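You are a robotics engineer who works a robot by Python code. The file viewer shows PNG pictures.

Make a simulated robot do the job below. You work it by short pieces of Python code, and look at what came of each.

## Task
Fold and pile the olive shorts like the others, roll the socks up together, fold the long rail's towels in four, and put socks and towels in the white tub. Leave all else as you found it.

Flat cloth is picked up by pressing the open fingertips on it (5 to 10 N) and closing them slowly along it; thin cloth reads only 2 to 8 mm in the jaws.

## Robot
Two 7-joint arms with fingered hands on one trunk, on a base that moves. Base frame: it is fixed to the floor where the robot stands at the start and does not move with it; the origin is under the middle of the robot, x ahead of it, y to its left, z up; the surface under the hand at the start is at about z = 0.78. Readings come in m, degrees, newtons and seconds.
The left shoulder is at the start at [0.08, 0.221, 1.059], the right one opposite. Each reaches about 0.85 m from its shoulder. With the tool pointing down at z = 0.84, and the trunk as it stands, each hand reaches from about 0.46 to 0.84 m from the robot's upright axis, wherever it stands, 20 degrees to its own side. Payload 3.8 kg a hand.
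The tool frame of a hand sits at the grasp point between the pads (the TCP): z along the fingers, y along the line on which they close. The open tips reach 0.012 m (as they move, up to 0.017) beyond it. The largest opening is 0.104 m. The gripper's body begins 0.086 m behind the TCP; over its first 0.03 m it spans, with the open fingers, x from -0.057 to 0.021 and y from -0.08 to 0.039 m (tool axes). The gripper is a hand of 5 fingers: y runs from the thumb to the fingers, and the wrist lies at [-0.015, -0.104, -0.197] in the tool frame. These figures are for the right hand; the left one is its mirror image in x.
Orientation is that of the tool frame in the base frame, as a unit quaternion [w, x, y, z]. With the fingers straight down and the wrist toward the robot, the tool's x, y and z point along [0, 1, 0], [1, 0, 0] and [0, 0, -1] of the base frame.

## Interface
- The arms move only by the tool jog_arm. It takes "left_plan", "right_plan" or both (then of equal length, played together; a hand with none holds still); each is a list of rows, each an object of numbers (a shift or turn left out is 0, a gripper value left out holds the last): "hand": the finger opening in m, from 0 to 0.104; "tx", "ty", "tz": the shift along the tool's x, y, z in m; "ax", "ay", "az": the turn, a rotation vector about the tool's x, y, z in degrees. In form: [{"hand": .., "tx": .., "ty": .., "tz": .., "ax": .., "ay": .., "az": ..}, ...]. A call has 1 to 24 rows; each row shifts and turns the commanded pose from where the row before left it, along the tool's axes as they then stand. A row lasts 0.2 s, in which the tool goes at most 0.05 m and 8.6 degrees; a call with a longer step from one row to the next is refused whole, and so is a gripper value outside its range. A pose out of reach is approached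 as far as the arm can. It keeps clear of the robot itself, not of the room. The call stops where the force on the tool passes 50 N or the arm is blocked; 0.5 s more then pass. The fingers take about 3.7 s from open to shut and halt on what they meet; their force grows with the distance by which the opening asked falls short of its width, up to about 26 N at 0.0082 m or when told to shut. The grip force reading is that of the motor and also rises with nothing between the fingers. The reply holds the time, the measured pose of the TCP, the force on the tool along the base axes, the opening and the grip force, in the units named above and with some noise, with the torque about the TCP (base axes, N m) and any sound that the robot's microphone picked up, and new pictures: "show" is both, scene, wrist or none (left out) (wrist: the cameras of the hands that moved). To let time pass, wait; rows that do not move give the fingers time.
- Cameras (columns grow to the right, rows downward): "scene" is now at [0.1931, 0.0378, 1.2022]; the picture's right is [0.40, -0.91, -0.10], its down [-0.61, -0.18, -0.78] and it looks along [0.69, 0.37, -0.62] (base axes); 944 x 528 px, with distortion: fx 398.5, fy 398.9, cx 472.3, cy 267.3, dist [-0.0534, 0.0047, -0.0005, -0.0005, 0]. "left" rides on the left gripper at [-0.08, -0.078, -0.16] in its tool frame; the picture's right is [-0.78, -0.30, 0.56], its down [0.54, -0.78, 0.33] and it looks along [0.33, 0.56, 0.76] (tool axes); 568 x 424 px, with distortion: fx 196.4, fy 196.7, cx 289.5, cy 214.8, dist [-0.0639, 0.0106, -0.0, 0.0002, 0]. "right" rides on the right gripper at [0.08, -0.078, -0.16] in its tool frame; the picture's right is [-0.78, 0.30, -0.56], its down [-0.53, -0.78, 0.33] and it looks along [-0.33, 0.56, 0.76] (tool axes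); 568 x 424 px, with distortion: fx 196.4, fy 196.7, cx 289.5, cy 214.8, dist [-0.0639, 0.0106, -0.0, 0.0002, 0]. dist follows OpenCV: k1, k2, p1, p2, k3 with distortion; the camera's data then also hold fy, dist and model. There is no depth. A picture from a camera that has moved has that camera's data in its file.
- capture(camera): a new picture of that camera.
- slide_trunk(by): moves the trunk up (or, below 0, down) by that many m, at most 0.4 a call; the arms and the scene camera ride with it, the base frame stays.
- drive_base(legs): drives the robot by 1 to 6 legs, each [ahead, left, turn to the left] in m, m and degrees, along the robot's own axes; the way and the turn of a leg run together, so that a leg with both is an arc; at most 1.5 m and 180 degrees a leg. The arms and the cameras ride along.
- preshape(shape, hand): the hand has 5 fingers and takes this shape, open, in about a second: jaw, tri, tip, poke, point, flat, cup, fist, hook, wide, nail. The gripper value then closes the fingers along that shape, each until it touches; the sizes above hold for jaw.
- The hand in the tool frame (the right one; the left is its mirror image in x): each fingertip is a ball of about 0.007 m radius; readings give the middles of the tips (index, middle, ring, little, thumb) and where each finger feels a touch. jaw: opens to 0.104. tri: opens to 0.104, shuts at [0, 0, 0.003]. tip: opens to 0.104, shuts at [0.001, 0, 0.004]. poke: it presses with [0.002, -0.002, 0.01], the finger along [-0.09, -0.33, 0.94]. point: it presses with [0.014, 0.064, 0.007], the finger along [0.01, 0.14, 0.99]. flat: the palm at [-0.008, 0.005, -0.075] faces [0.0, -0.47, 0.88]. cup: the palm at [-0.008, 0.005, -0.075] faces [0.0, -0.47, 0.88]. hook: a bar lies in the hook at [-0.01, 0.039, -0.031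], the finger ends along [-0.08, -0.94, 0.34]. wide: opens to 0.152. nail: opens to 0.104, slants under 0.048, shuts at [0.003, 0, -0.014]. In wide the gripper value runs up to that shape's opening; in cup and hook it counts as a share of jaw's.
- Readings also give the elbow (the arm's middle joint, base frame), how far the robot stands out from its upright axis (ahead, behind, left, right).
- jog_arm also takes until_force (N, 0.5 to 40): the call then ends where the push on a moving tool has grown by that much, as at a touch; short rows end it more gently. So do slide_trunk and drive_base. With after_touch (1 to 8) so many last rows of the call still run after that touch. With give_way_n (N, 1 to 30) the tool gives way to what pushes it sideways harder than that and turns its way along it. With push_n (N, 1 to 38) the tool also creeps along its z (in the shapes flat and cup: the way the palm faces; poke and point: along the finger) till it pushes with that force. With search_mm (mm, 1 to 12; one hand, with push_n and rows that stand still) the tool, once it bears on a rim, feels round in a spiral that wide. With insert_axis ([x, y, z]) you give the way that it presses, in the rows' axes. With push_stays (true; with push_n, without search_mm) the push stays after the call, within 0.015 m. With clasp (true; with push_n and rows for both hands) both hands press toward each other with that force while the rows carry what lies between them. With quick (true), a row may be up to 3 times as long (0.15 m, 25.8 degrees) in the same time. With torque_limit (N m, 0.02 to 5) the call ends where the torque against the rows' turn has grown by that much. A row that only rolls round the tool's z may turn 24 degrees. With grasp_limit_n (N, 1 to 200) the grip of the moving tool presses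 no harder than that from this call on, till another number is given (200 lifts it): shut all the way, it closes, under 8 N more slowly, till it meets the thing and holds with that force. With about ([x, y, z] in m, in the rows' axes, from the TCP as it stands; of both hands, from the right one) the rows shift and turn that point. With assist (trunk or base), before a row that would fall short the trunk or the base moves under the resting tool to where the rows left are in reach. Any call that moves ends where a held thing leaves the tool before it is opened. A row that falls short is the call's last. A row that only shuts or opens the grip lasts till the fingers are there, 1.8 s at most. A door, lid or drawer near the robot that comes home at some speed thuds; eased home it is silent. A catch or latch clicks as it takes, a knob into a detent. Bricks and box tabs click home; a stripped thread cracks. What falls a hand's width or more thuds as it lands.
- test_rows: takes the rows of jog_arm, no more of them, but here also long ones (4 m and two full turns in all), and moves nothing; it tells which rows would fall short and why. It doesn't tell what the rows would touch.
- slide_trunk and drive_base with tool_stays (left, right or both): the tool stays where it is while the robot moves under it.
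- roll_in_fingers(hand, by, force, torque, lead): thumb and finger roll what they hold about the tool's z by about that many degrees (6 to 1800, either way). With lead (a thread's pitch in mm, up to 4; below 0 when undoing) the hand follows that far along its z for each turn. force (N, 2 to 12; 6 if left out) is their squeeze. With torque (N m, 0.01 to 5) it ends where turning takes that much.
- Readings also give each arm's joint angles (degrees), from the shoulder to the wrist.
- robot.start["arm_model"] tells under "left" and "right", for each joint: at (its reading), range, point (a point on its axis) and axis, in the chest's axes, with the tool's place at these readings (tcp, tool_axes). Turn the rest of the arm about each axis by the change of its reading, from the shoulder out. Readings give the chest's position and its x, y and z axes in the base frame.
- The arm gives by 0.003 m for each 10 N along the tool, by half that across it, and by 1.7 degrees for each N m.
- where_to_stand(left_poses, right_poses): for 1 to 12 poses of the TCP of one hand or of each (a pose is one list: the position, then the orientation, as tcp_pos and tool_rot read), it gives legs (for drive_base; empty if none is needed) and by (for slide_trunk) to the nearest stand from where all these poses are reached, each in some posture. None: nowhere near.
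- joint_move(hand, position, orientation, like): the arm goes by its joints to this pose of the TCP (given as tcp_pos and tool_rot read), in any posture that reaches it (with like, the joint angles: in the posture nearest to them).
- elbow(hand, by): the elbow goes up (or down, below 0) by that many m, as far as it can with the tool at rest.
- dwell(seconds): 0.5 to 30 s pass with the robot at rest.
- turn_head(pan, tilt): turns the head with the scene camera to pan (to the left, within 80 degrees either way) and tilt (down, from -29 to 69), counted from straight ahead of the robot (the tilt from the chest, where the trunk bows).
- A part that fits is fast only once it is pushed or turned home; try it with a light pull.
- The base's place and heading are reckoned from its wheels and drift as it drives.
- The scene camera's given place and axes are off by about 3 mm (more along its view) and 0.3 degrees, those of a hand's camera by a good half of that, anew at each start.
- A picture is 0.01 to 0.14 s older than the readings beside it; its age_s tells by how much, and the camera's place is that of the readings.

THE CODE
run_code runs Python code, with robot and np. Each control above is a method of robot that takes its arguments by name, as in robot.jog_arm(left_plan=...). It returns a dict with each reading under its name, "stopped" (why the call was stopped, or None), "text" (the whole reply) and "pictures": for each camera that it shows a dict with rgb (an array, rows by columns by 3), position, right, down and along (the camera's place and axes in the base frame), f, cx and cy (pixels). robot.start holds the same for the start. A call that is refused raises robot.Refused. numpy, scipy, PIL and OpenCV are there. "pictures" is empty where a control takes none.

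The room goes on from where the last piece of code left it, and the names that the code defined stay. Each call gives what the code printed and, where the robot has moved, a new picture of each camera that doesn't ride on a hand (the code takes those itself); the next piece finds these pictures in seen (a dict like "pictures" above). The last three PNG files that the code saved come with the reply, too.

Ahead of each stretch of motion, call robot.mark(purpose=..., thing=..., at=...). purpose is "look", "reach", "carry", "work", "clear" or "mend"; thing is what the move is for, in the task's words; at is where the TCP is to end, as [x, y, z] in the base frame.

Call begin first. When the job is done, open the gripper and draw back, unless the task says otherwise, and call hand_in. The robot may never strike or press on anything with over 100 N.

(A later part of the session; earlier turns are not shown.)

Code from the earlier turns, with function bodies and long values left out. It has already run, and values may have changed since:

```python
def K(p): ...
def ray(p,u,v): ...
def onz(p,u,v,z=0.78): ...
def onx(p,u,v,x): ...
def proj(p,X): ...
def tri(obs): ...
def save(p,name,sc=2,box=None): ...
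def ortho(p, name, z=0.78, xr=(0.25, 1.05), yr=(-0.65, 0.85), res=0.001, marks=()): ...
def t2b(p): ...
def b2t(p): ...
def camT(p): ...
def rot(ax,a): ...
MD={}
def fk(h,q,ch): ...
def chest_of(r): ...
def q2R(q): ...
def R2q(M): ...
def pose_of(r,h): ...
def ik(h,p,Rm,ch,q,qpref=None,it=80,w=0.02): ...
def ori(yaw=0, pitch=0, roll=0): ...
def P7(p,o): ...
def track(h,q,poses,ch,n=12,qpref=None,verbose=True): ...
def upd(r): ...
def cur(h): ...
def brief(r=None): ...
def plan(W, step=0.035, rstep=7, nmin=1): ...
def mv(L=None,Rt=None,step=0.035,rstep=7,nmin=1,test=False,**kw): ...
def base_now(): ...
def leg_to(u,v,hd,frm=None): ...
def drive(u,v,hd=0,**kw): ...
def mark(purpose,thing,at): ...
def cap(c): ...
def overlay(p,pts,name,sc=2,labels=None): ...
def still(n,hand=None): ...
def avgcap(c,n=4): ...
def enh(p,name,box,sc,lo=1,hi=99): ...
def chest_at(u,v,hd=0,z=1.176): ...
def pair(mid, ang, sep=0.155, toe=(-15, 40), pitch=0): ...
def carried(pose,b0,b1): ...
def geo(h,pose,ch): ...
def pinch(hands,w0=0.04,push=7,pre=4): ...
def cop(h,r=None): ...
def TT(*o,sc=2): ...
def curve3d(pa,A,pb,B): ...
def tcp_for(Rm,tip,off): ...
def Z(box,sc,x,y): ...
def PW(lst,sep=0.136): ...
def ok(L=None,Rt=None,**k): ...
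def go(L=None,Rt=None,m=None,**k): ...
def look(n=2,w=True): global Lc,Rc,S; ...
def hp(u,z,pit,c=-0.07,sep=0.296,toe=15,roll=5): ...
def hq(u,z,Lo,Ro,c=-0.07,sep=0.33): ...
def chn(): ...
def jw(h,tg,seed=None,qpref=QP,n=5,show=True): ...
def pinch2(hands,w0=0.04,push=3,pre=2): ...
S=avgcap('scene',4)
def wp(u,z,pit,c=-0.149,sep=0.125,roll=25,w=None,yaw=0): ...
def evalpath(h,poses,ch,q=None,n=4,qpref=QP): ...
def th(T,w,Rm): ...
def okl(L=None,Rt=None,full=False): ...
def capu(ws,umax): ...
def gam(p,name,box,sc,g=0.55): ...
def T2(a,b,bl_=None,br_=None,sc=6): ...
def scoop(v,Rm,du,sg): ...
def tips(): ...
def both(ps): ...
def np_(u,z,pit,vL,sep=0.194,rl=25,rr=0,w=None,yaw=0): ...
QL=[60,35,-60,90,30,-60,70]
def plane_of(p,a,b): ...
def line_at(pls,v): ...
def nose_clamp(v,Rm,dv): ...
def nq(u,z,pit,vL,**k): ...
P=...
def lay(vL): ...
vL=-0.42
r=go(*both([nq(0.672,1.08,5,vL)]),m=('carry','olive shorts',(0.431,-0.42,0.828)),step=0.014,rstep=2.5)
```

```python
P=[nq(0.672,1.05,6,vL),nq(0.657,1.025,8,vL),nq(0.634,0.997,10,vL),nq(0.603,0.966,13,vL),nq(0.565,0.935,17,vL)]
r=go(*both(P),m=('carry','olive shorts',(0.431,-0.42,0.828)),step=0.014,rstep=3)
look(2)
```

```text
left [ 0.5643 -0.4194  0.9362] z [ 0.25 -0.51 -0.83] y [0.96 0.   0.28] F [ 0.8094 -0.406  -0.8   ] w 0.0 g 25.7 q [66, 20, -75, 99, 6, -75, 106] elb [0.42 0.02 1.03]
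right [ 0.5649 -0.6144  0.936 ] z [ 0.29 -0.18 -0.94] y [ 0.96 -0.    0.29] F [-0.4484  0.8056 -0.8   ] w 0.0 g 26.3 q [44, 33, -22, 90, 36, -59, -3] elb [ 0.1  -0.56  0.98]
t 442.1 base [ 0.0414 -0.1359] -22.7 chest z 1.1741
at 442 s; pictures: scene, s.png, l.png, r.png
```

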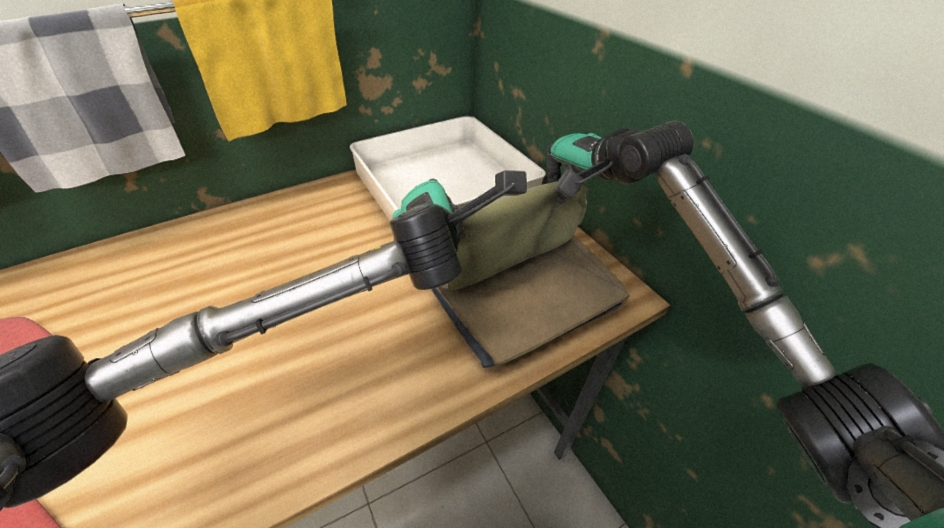

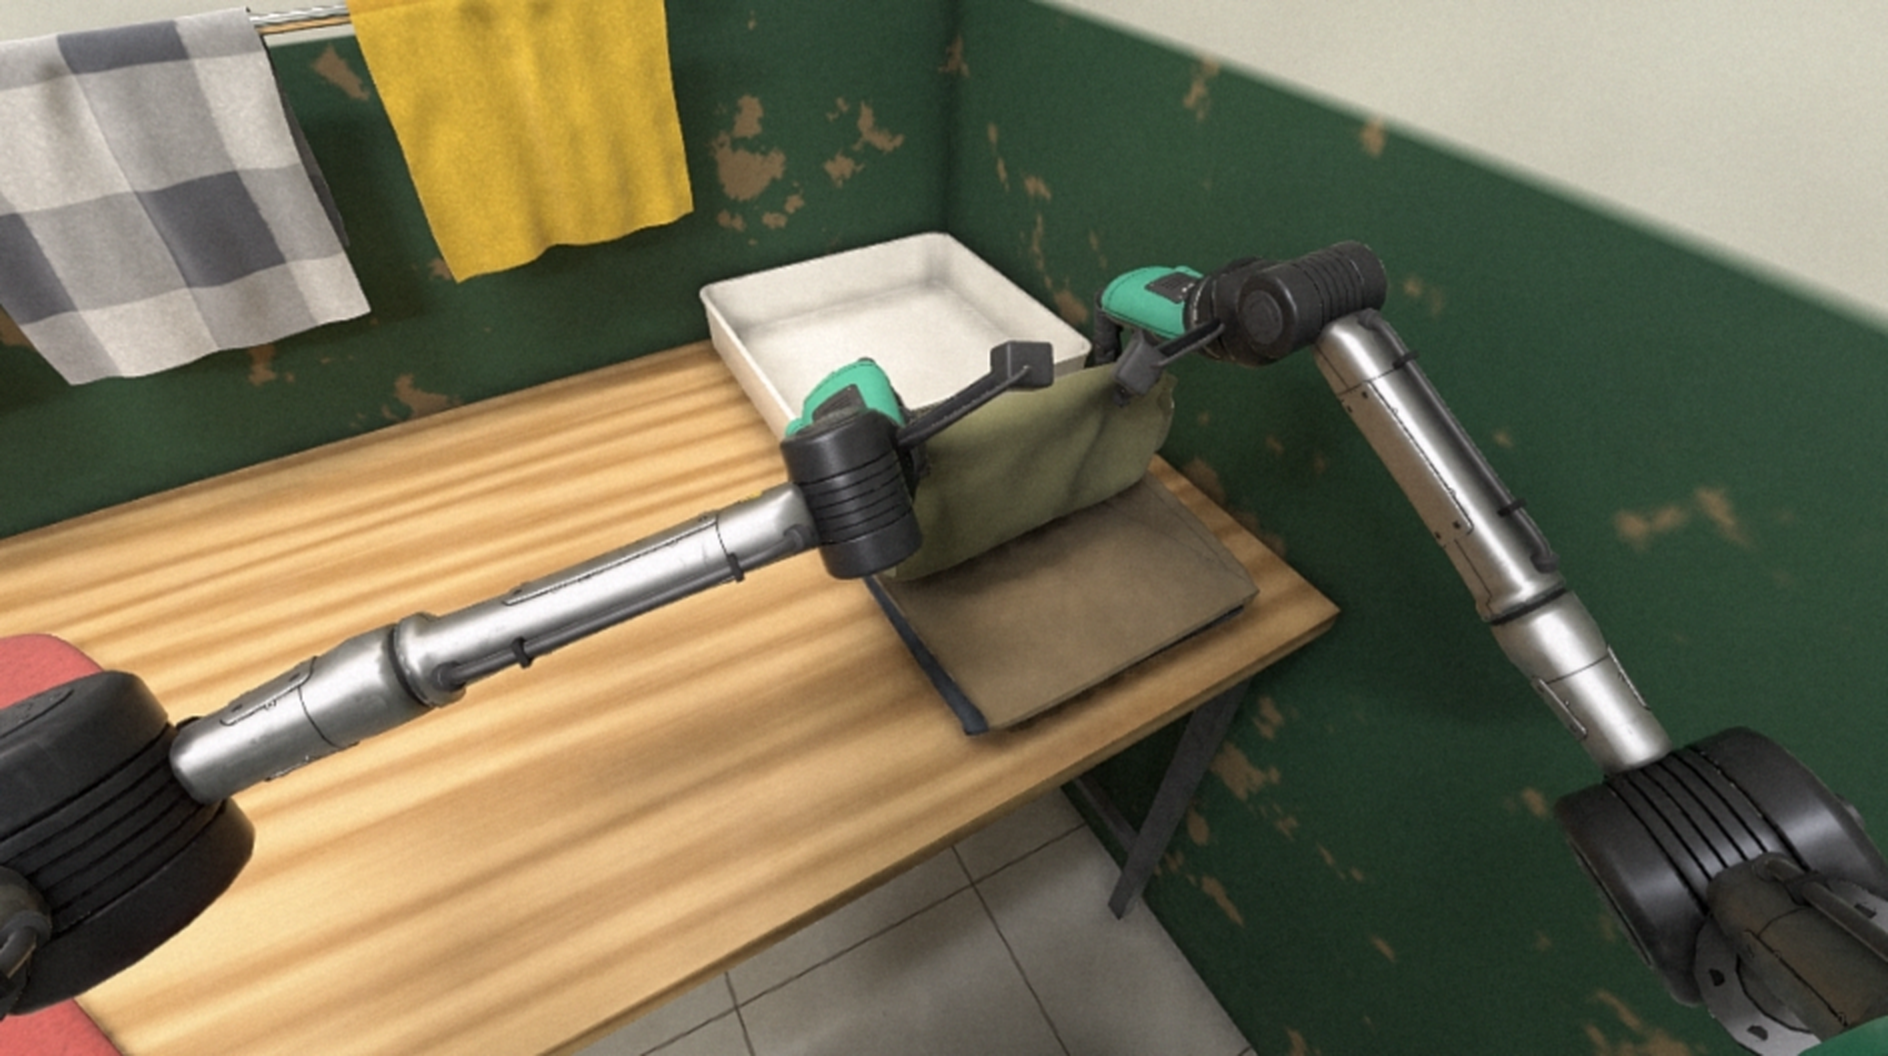

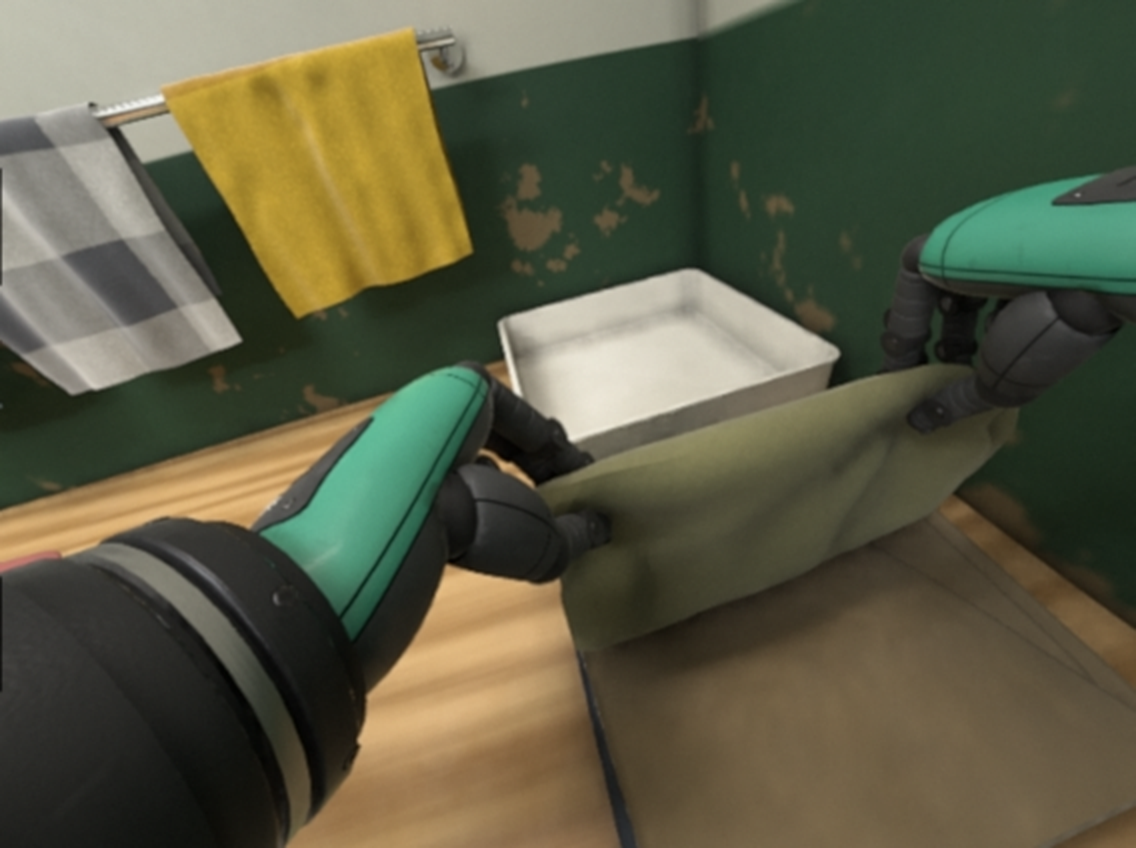

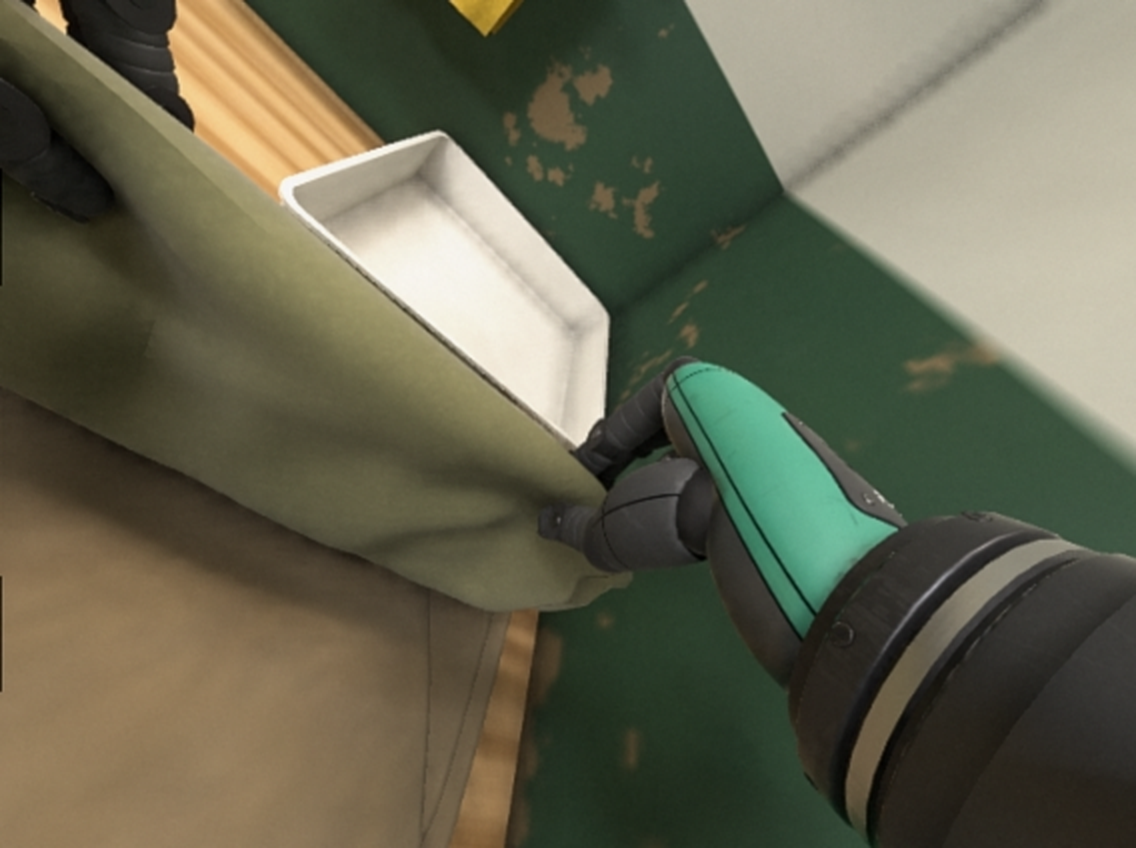

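```python
P=[nq(0.52,0.90,22,vL),nq(0.47,0.862,28,vL),nq(0.428,0.83,34,vL)]
print(okl(*both(P+[nq(0.385,0.84,34,vL),nq(0.38,0.90,25,vL)])))
r=go(*both(P),m=('carry','olive shorts',(0.428,-0.42,0.83)),step=0.014,rstep=3)
look(2)
```

```text
every row is in reach
left [ 0.4303 -0.419   0.8314] z [ 0.49 -0.5  -0.71] y [ 0.82 -0.    0.57] F [4.0356 0.533  4.3   ] w 0.0 g 26.0 q [53, 11, -97, 98, -32, -89, 122] elb [ 0.37 -0.    0.97]
right [ 0.4278 -0.6135  0.8328] z [ 0.56 -0.17 -0.81] y [0.83 0.01 0.56] F [1.8681 1.0149 1.8   ] w 0.0 g 26.5 q [-5, 44, -4, 110, 35, -18, -2] elb [-0.09 -0.54  0.96]
t 445.3 base [ 0.0414 -0.1359] -22.7 chest z 1.1749
at 445 s; pictures: scene, s.png, l.png, r.png
```

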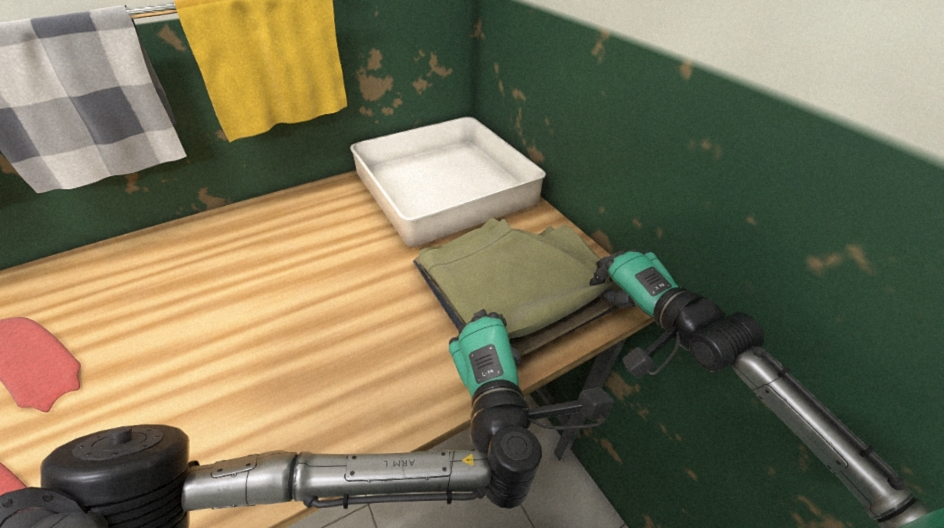

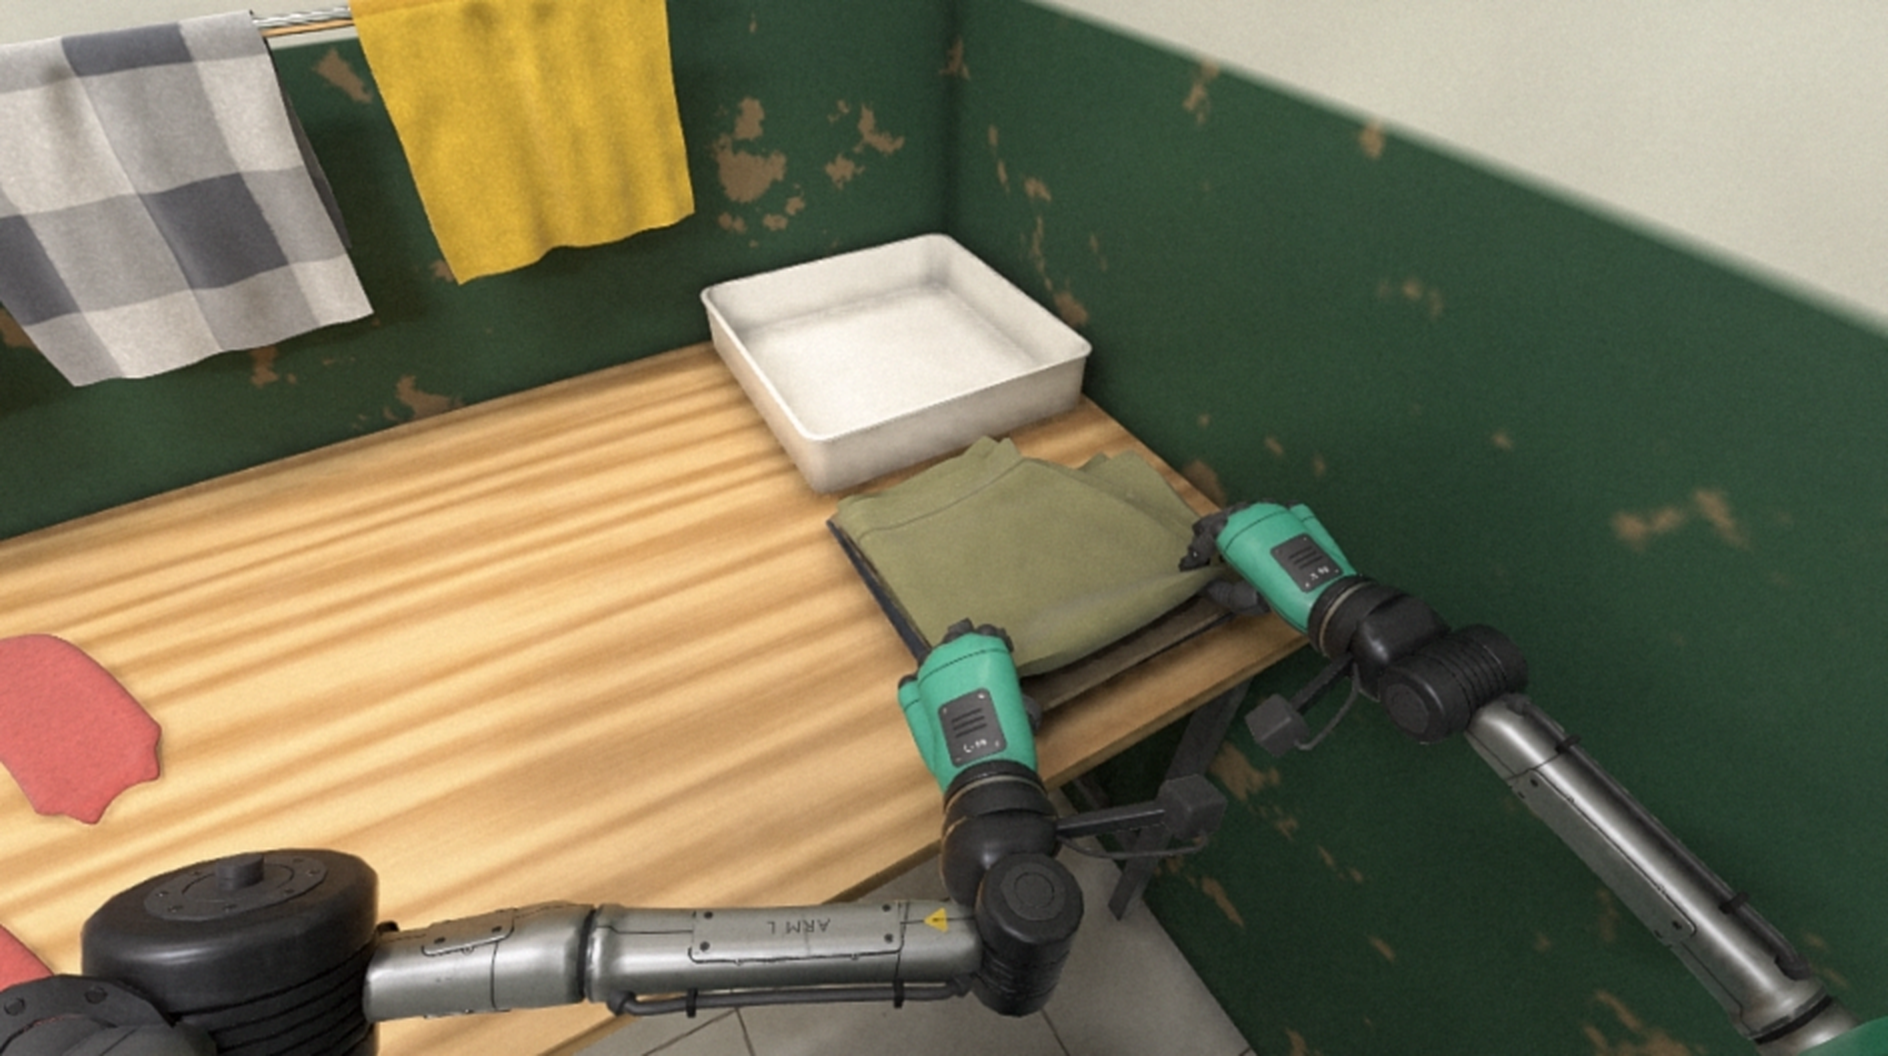

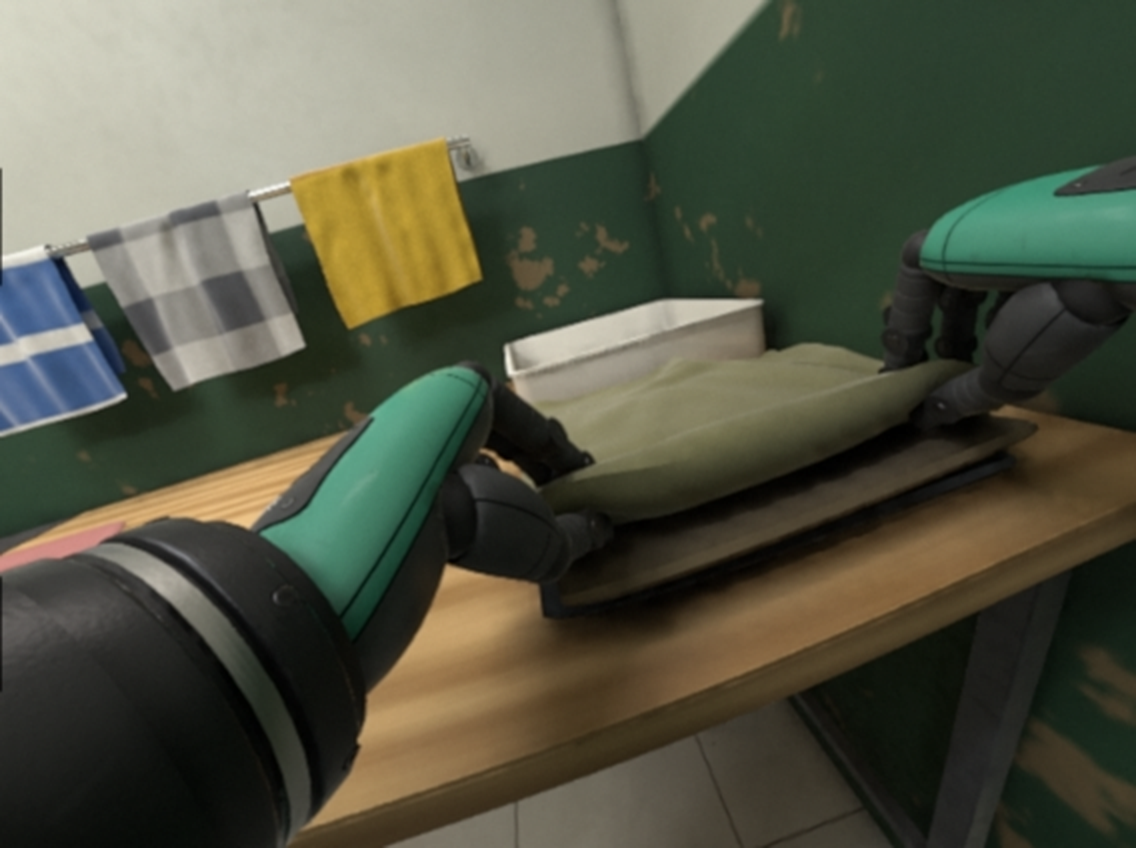

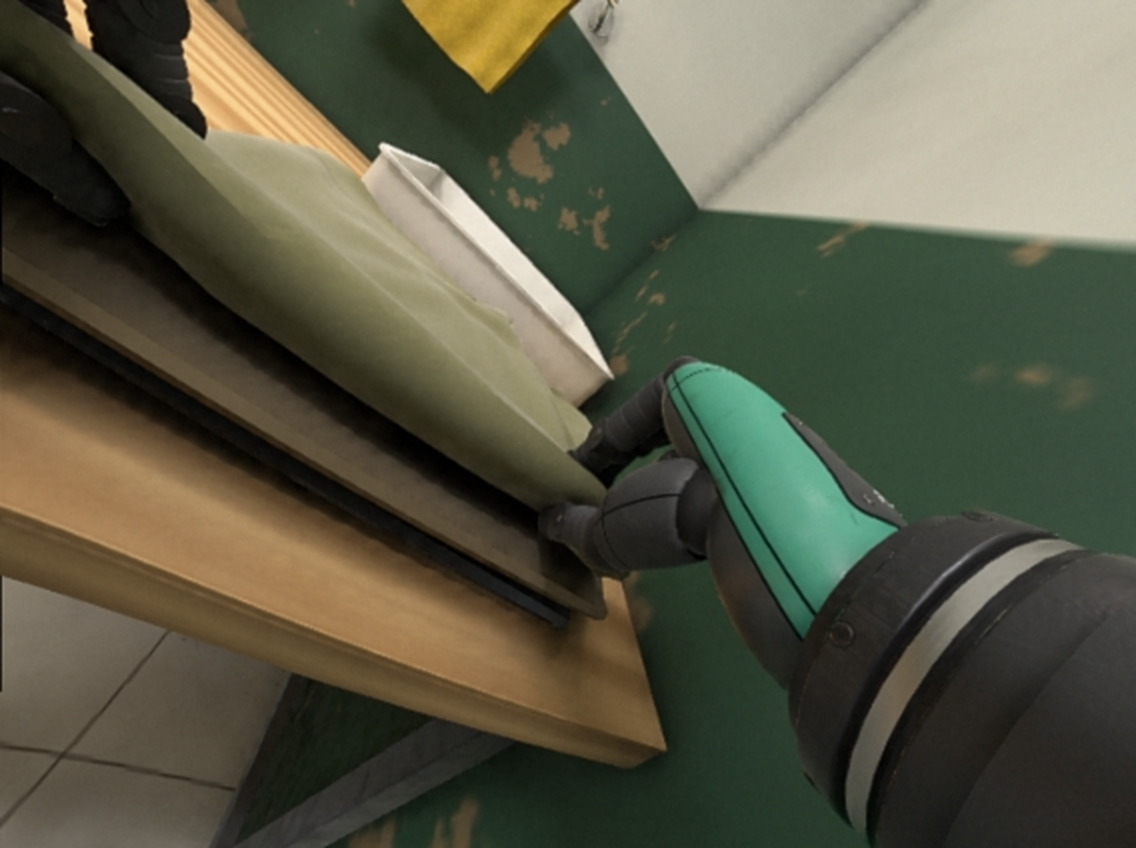

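```python
mark('clear','olive shorts',(0.36,-0.42,0.90))
def ww(p,w): return tuple(x+(w,) for x in p)
P=[ww(nq(0.429,0.838,34,vL),0.04)]
r=go(*both(P),step=0.014)
r=upd(robot.jog_arm(left_plan=still(1,0.043),right_plan=still(1,0.043)));brief()
P=[nq(0.41,0.846,34,vL),nq(0.375,0.855,32,vL),nq(0.37,0.92,22,vL+0.03)]
r=go(*both(P),step=0.02,rstep=4)
look(2);ortho(S,'o.png',0.82,(0.3,0.8),(-0.8,-0.2),0.0006)
```

```text
left [ 0.4271 -0.4203  0.8363] z [ 0.48 -0.5  -0.72] y [0.83 0.   0.56] F [0.5589 0.6462 0.6   ] w 0.042 g 0.2 q [53, 11, -96, 99, -31, -90, 121] elb [ 0.37 -0.01  0.97]
right [ 0.4284 -0.614   0.8354] z [ 0.55 -0.18 -0.82] y [ 0.83 -0.01  0.56] F [-0.8441  0.3122 -0.3   ] w 0.0392 g 0.1 q [-5, 44, -4, 110, 34, -20, -1] elb [-0.09 -0.54  0.96]
t 446.5 base [ 0.0413 -0.1359] -22.8 chest z 1.1745
  | left_touch: [-, -, -, -, [0.0053, -0.0305, 0.011]]
  | right_touch: [-, -, -, -, [0.0042, -0.0326, 0.0116]]
left [ 0.4268 -0.4202  0.8362] z [ 0.48 -0.5  -0.72] y [0.83 0.   0.55] F [0.1594 1.0073 2.7   ] w 0.042 g 0.1 q [53, 11, -96, 99, -31, -90, 121] elb [ 0.37 -0.01  0.97]
right [ 0.4285 -0.6136  0.8354] z [ 0.55 -0.18 -0.82] y [ 0.83 -0.01  0.56] F [-0.0835  0.3508 -0.6   ] w 0.042 g 0.0 q [-4, 44, -4, 110, 34, -20, -1] elb [-0.09 -0.54  0.96]
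t 447.9 base [ 0.0413 -0.1359] -22.7 chest z 1.1745
  | left_touch: [-, -, -, -, [0.0052, -0.0305, 0.012]]
  | right_touch: [-, -, -, -, [0.0041, -0.0332, 0.0121]]
left [ 0.3713 -0.3897  0.9186] z [ 0.32 -0.5  -0.8 ] y [ 0.93 -0.01  0.38] F [ 0.7709  0.3546 -0.4   ] w 0.044 g 0.1 q [53, 13, -87, 121, -19, -102, 111] elb [0.37 0.   0.97]
right [ 0.3703 -0.5842  0.9198] z [ 0.37 -0.17 -0.91] y [0.93 0.   0.37] F [-0.0244  0.2223 -0.8   ] w 0.0417 g 0.0 q [-14, 54, 12, 132, 39, -45, 9] elb [-0.12 -0.57  1.01]
t 449.9 base [ 0.0413 -0.1359] -22.8 chest z 1.1746
at 450 s; pictures: scene, l.png, r.png, o.png
```

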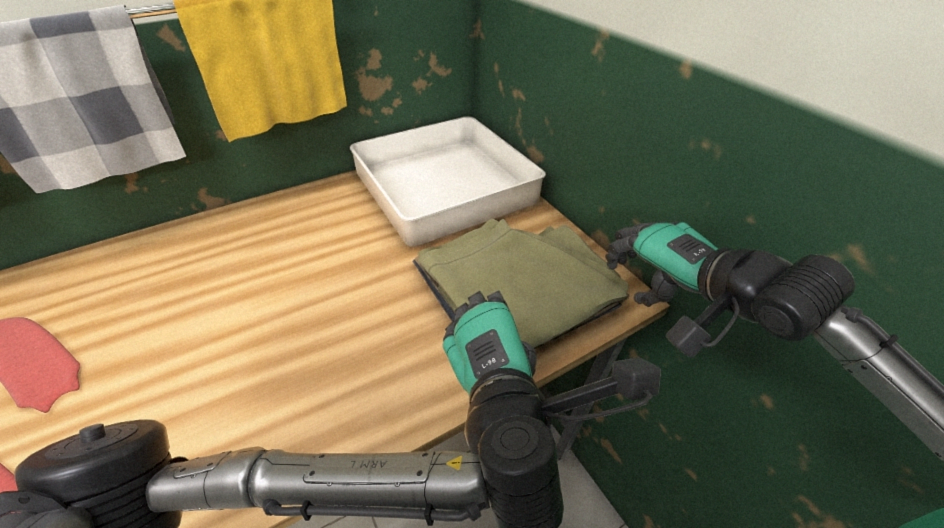

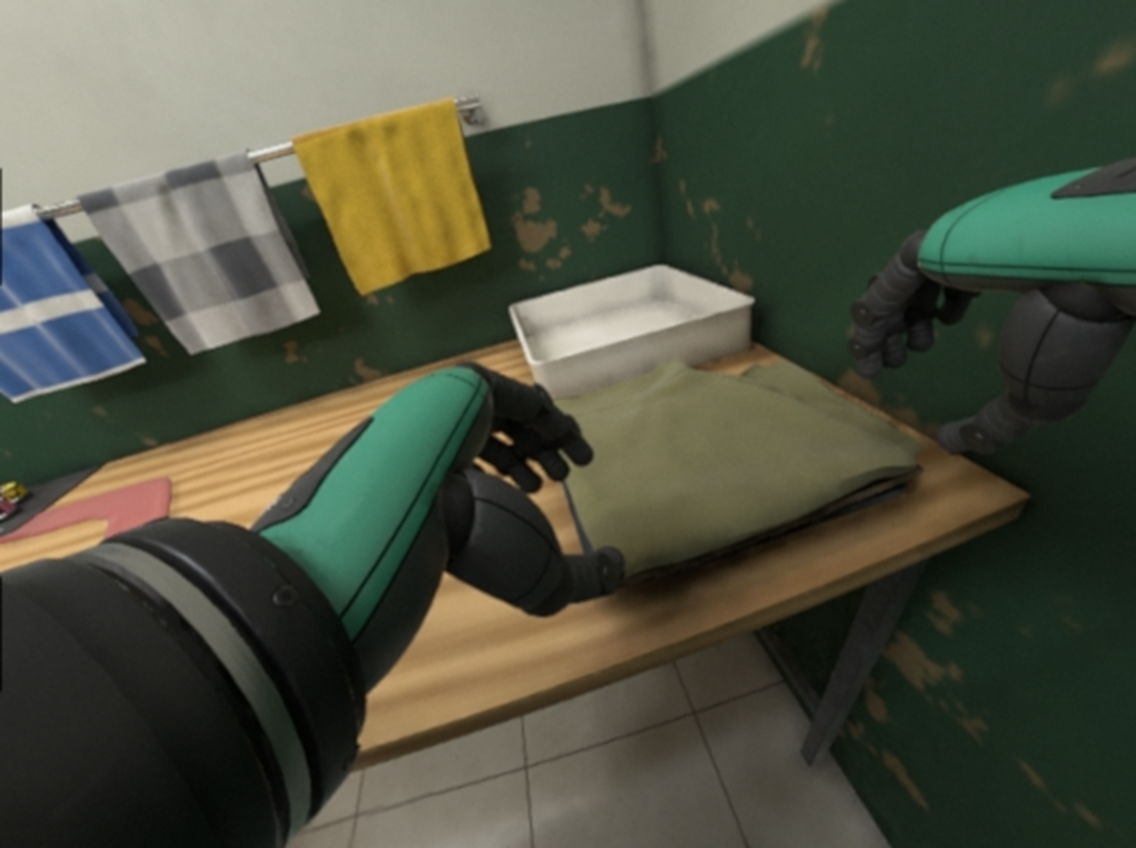

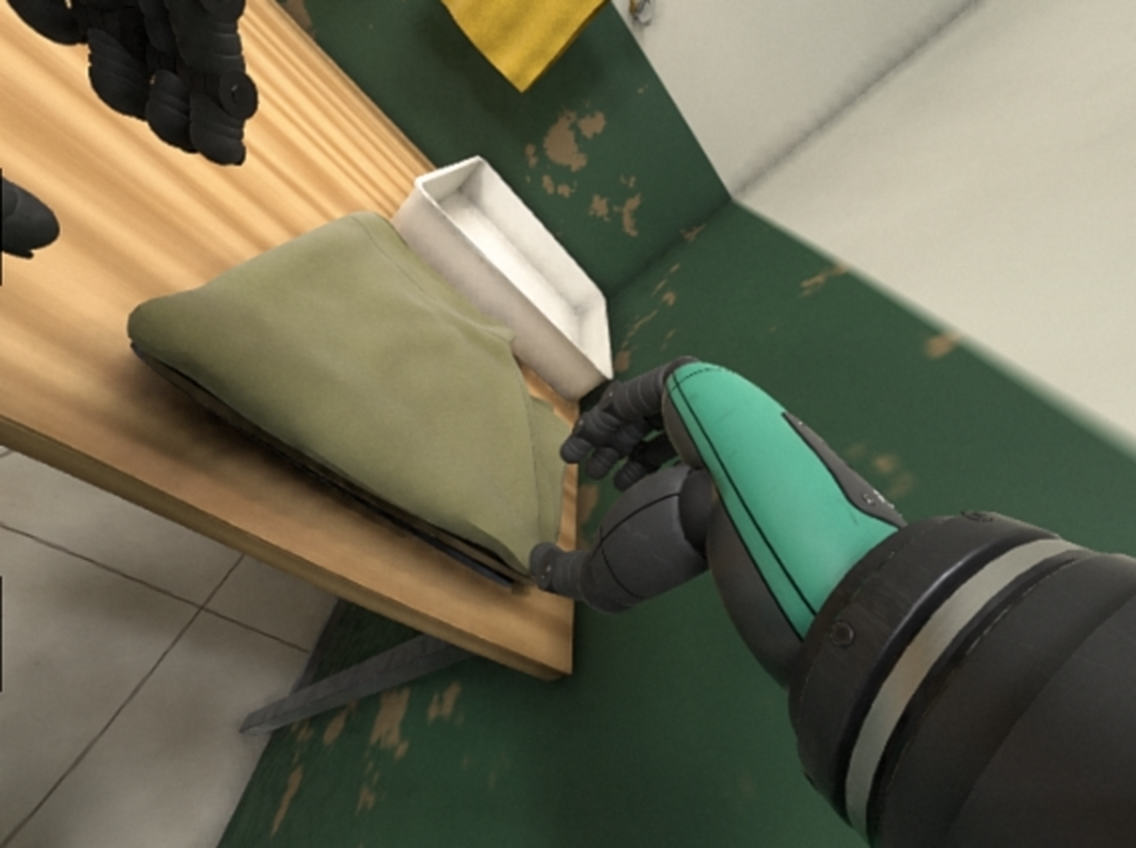

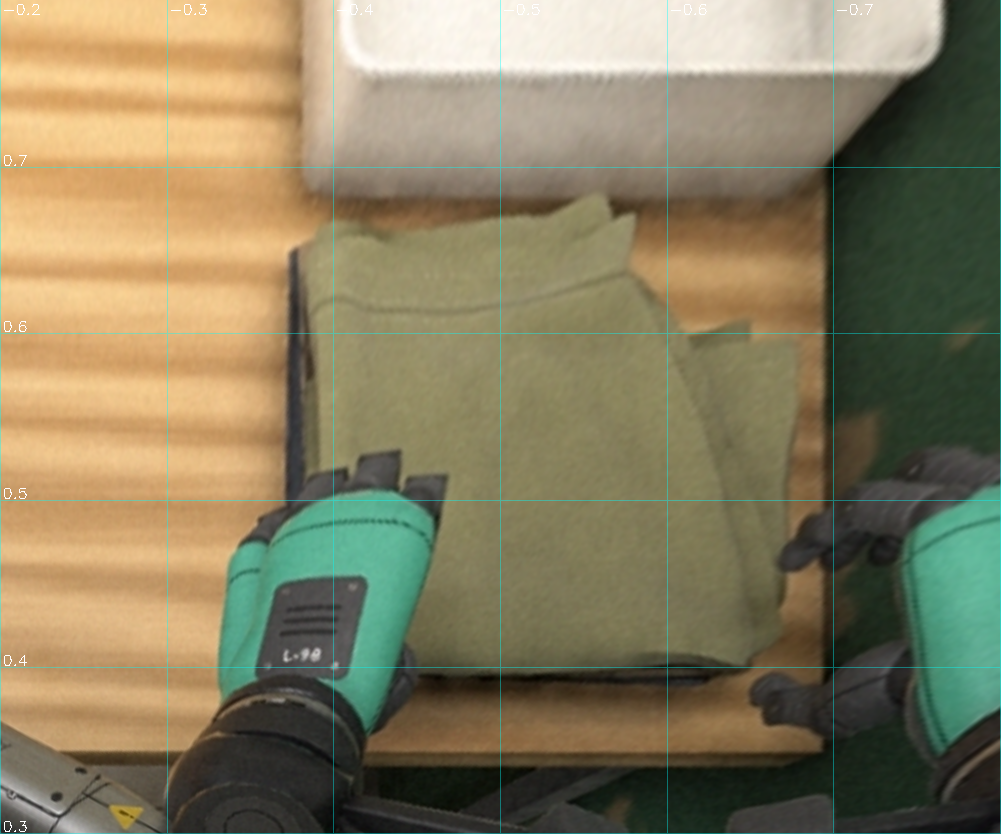

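```python
for h in('left','right'):
    m=MD[h];print(h,'j7 axis in tool',np.round(m['Rt'].T@m['ax'][6],2))
cand=[(0.15,0.10,20,1.069),(0.15,0.10,30,1.069),(0.15,0.12,20,1.0),(0.06,0.28,10,1.069),(0.06,0.28,10,1.0),(0.15,0.10,20,1.174)]
for st in cand:
    ch=chest_at(*st);print(st)
    for yaw,roll in [(-90,35),(-60,30),(-30,0),(0,0)]:
        a=evalpath('left',[((0.85,0.43,0.79),ori(yaw,0,roll)),((0.585,0.43,0.79),ori(yaw,0,roll))],ch,qpref=QL,n=2);print('   L',yaw,roll,a)
    b=evalpath('right',[((0.70,0.195,0.79),ori(35,0,0)),((0.435,0.195,0.79),ori(35,0,0))],ch,qpref=QL,n=2);print('   R',b)
print(robot.where_to_stand(left_poses=[P7((0.85,0.43,0.79),ori(-90,0,35))],right_poses=[P7((0.70,0.195,0.79),ori(35,0,0))])['text'])
```

```text
left j7 axis in tool [-0.  -0.6 -0.8]
right j7 axis in tool [0.  0.6 0.8]
(0.15, 0.1, 20, 1.069)
   L -90 35 (np.float64(0.0179), 17, -62, np.float64(0.44), [[88, 5, -43, 19, 88, -69, -124], [40, 57, -30, 111, 94, -62, -93]])
   L -60 30 (np.float64(0.0), 21, -48, np.float64(0.47), [[81, 12, -50, 45, 71, -53, -75], [50, 65, -47, 123, 67, -48, -41]])
   L -30 0 (np.float64(0.0219), 17, -60, np.float64(0.42), [[91, 2, -52, 19, 74, -60, -44], [57, 58, -47, 113, 73, -62, -6]])
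   L 0 0 (np.float64(0.0), 22, -56, np.float64(0.44), [[87, 6, -56, 36, 52, -56, 4], [59, 59, -53, 122, 48, -68, 37]])
   R (np.float64(0.038), 2, -74, np.float64(-0.2), [[69, 46, -62, 115, 41, -74, 47], [61, 26, -81, 142, 18, -111, 77]])
(0.15, 0.1, 30, 1.069)
   L -90 35 (np.float64(0.1715), 2, -67, np.float64(0.4), [[93, -12, -55, 4, 101, -67, -131], [91, 1, -43, 4, 93, -93, -139]])
   L -60 30 (np.float64(0.2221), 2, -49, np.float64(0.38), [[93, -15, -49, 4, 81, -49, -98], [93, -3, -38, 4, 78, -78, -106]])
   L -30 0 (np.float64(0.1775), 2, -56, np.float64(0.39), [[94, -13, -59, 9, 82, -56, -49], [95, -5, -47, 4, 78, -80, -60]])
   L 0 0 (np.float64(0.2159), 2, -47, np.float64(0.37), [[95, -18, -65, 4, 67, -47, -10], [96, -12, 3, 4, 10, -72, -24]])
   R (np.float64(0.0702), 2, -72, np.float64(-0.2), [[63, 63, -57, 124, 43, -72, 53], [72, 29, -88, 142, 27, -113, 93]])
(0.15, 0.12, 20, 1.0)
   L -90 35 (np.float64(0.0), 22, -71, np.float64(0.49), [[90, 10, -38, 41, 81, -75, -107], [45, 54, -20, 122, 91, -71, -80]])
   L -60 30 (np.float64(0.0), 12, -56, np.float64(0.52), [[88, 19, -54, 62, 69, -60, -59], [63, 68, -45, 132, 70, -56, -32]])
   L -30 0 (np.float64(0.0), 22, -70, np.float64(0.47), [[96, 6, -46, 36, 66, -70, -32], [61, 55, -35, 122, 73, -76, 1]])
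   L 0 0 (np.float64(0.0), 14, -68, np.float64(0.5), [[93, 13, -57, 55, 51, -68, 15], [70, 58, -48, 130, 55, -79, 41]])
   R (np.float64(0.0773), 2, -84, np.float64(-0.19), [[76, 50, -54, 124, 50, -84, 47], [99, 18, -82, 142, 57, -113, 100]])
(0.06, 0.28, 10, 1.069)
   L -90 35 (np.float64(0.0393), 20, -50, np.float64(0.54), [[87, 1, -54, 22, 91, -55, -110], [61, 49, -57, 112, 73, -50, -61]])
   L -60 30 (np.float64(0.2473), 2, -41, np.float64(0.48), [[94, -11, -51, 5, 72, -41, -77], [95, -12, -45, 4, 64, -66, -72]])
   L -30 0 (np.float64(0.0522), 22, -51, np.float64(0.53), [[91, -1, -66, 24, 76, -51, -23], [76, 44, -69, 110, 57, -62, 23]])
   L 0 0 (np.float64(0.2201), 2, -47, np.float64(0.46), [[95, -14, -70, 4, 59, -47, 11], [96, -20, -8, 4, -2, -71, 11]])
   R (np.float64(0.0618), 2, -61, np.float64(-0.17), [[69, 52, -56, 98, 60, -61, 15], [47, 71, -49, 142, 49, -67, 42]])
(0.06, 0.28, 10, 1.0)
   L -90 35 (np.float64(0.0017), 9, -63, np.float64(0.52), [[102, -5, -35, 11, 76, -63, -111], [55, 40, -34, 121, 68, -71, -58]])
   L -60 30 (np.float64(0.0), 18, -54, np.float64(0.57), [[95, 5, -56, 42, 62, -54, -52], [75, 46, -58, 126, 48, -69, -8]])
   L -30 0 (np.float64(0.226), 2, -58, np.float64(0.49), [[107, -11, -52, 4, 69, -58, -31], [110, -11, -44, 4, 63, -83, -30]])
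   L 0 0 (np.float64(0.0013), 9, -57, np.float64(0.48), [[106, -12, -53, 11, 45, -57, 13], [74, 34, -53, 120, 38, -95, 53]])
   R (np.float64(0.0921), 2, -71, np.float64(-0.17), [[76, 54, -49, 106, 64, -72, 17], [58, 63, -34, 142, 67, -87, 38]])
(0.15, 0.1, 20, 1.174)
   L -90 35 (np.float64(0.1409), 2, -62, np.float64(0.39), [[76, -1, -55, 4, 105, -62, -140], [70, 12, -41, 4, 99, -83, -152]])
   L -60 30 (np.float64(0.195), 2, -42, np.float64(0.37), [[75, -5, -54, 4, 94, -42, -108], [71, 9, -38, 4, 91, -66, -122]])
   L -30 0 (np.float64(0.1548), 2, -48, np.float64(0.38), [[77, -2, -63, 9, 90, -48, -56], [74, 7, -48, 4, 87, -68, -70]])
   L 0 0 (np.float64(0.1963), 2, -37, np.float64(0.36), [[77, -7, -79, 5, 83, -37, -13], [75, 2, -60, 4, 79, -55, -30]])
   R (np.float64(0.0), 9, -58, np.float64(-0.21), [[58, 40, -72, 98, 34, -58, 47], [42, 38, -85, 135, 3, -88, 74]])
legs: [[0.075, 0.3, 0.0]]
by: -0.1
at 450 s; pictures: scene
```

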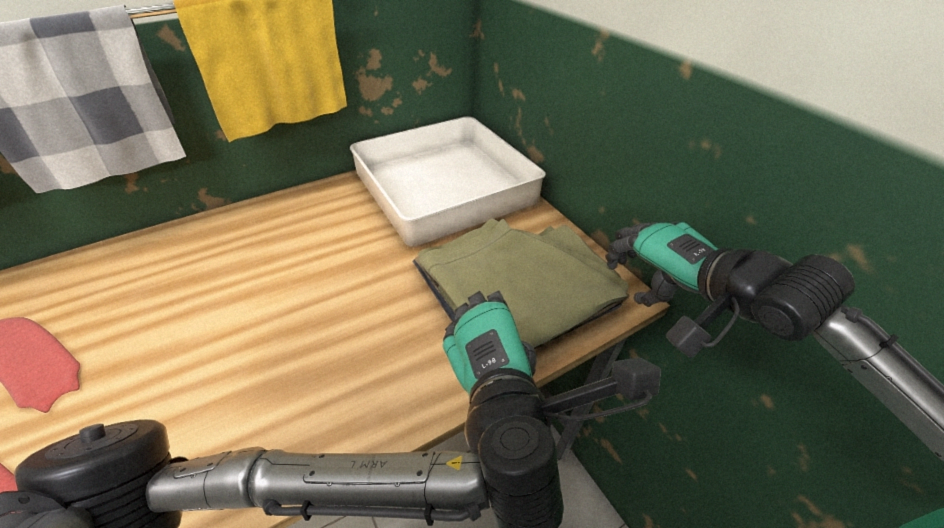

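```python
ch=chest_at(0.145,0.08,5,1.069)
for yaw,roll in [(-90,35),(-75,30),(-60,30)]:
    print(yaw,evalpath('left',[((0.85,0.43,0.79),ori(yaw,0,roll))],ch,qpref=QL,n=2))
print(evalpath('right',[((0.70,0.195,0.79),ori(35,0,0))],ch,qpref=QL,n=2))
mark('reach','socks',(0.70,0.195,0.80))
r=drive(0.145,0.08,5);print(r['stopped']);brief()
upd(robot.turn_head(pan=12,tilt=42))
look(3);ortho(S,'o.png',0.781,(0.3,1.05),(-0.1,0.7),0.0007)
```

```text
-90 (np.float64(0.0), 42, -73, np.float64(0.47), [[73, 31, -31, 45, 86, -73, -115]])
-75 (np.float64(0.0), 51, -64, np.float64(0.48), [[71, 35, -37, 55, 82, -64, -92]])
-60 (np.float64(0.0), 63, -52, np.float64(0.5), [[71, 42, -47, 67, 76, -52, -66]])
(np.float64(0.0), 42, -73, np.float64(-0.18), [[76, 19, -70, 96, 41, -73, 40]])
None
left [0.5556 0.0083 0.9188] z [ 0.51 -0.3  -0.81] y [0.83 0.42 0.37] F [ 0.3713  0.7156 -0.5   ] w 0.044 g 0.2 q [53, 13, -87, 121, -18, -102, 110] elb [0.38 0.36 0.97]
right [ 0.644  -0.1649  0.9198] z [ 0.41  0.02 -0.91] y [0.82 0.43 0.38] F [-0.2223 -0.0244 -0.6   ] w 0.0417 g 0.1 q [-14, 54, 12, 132, 39, -45, 9] elb [ 0.2  -0.38  1.01]
t 452.1 base [0.1418 0.0741] 5.0 chest z 1.1746
at 453 s; pictures: scene, l.png, r.png, o.png
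```

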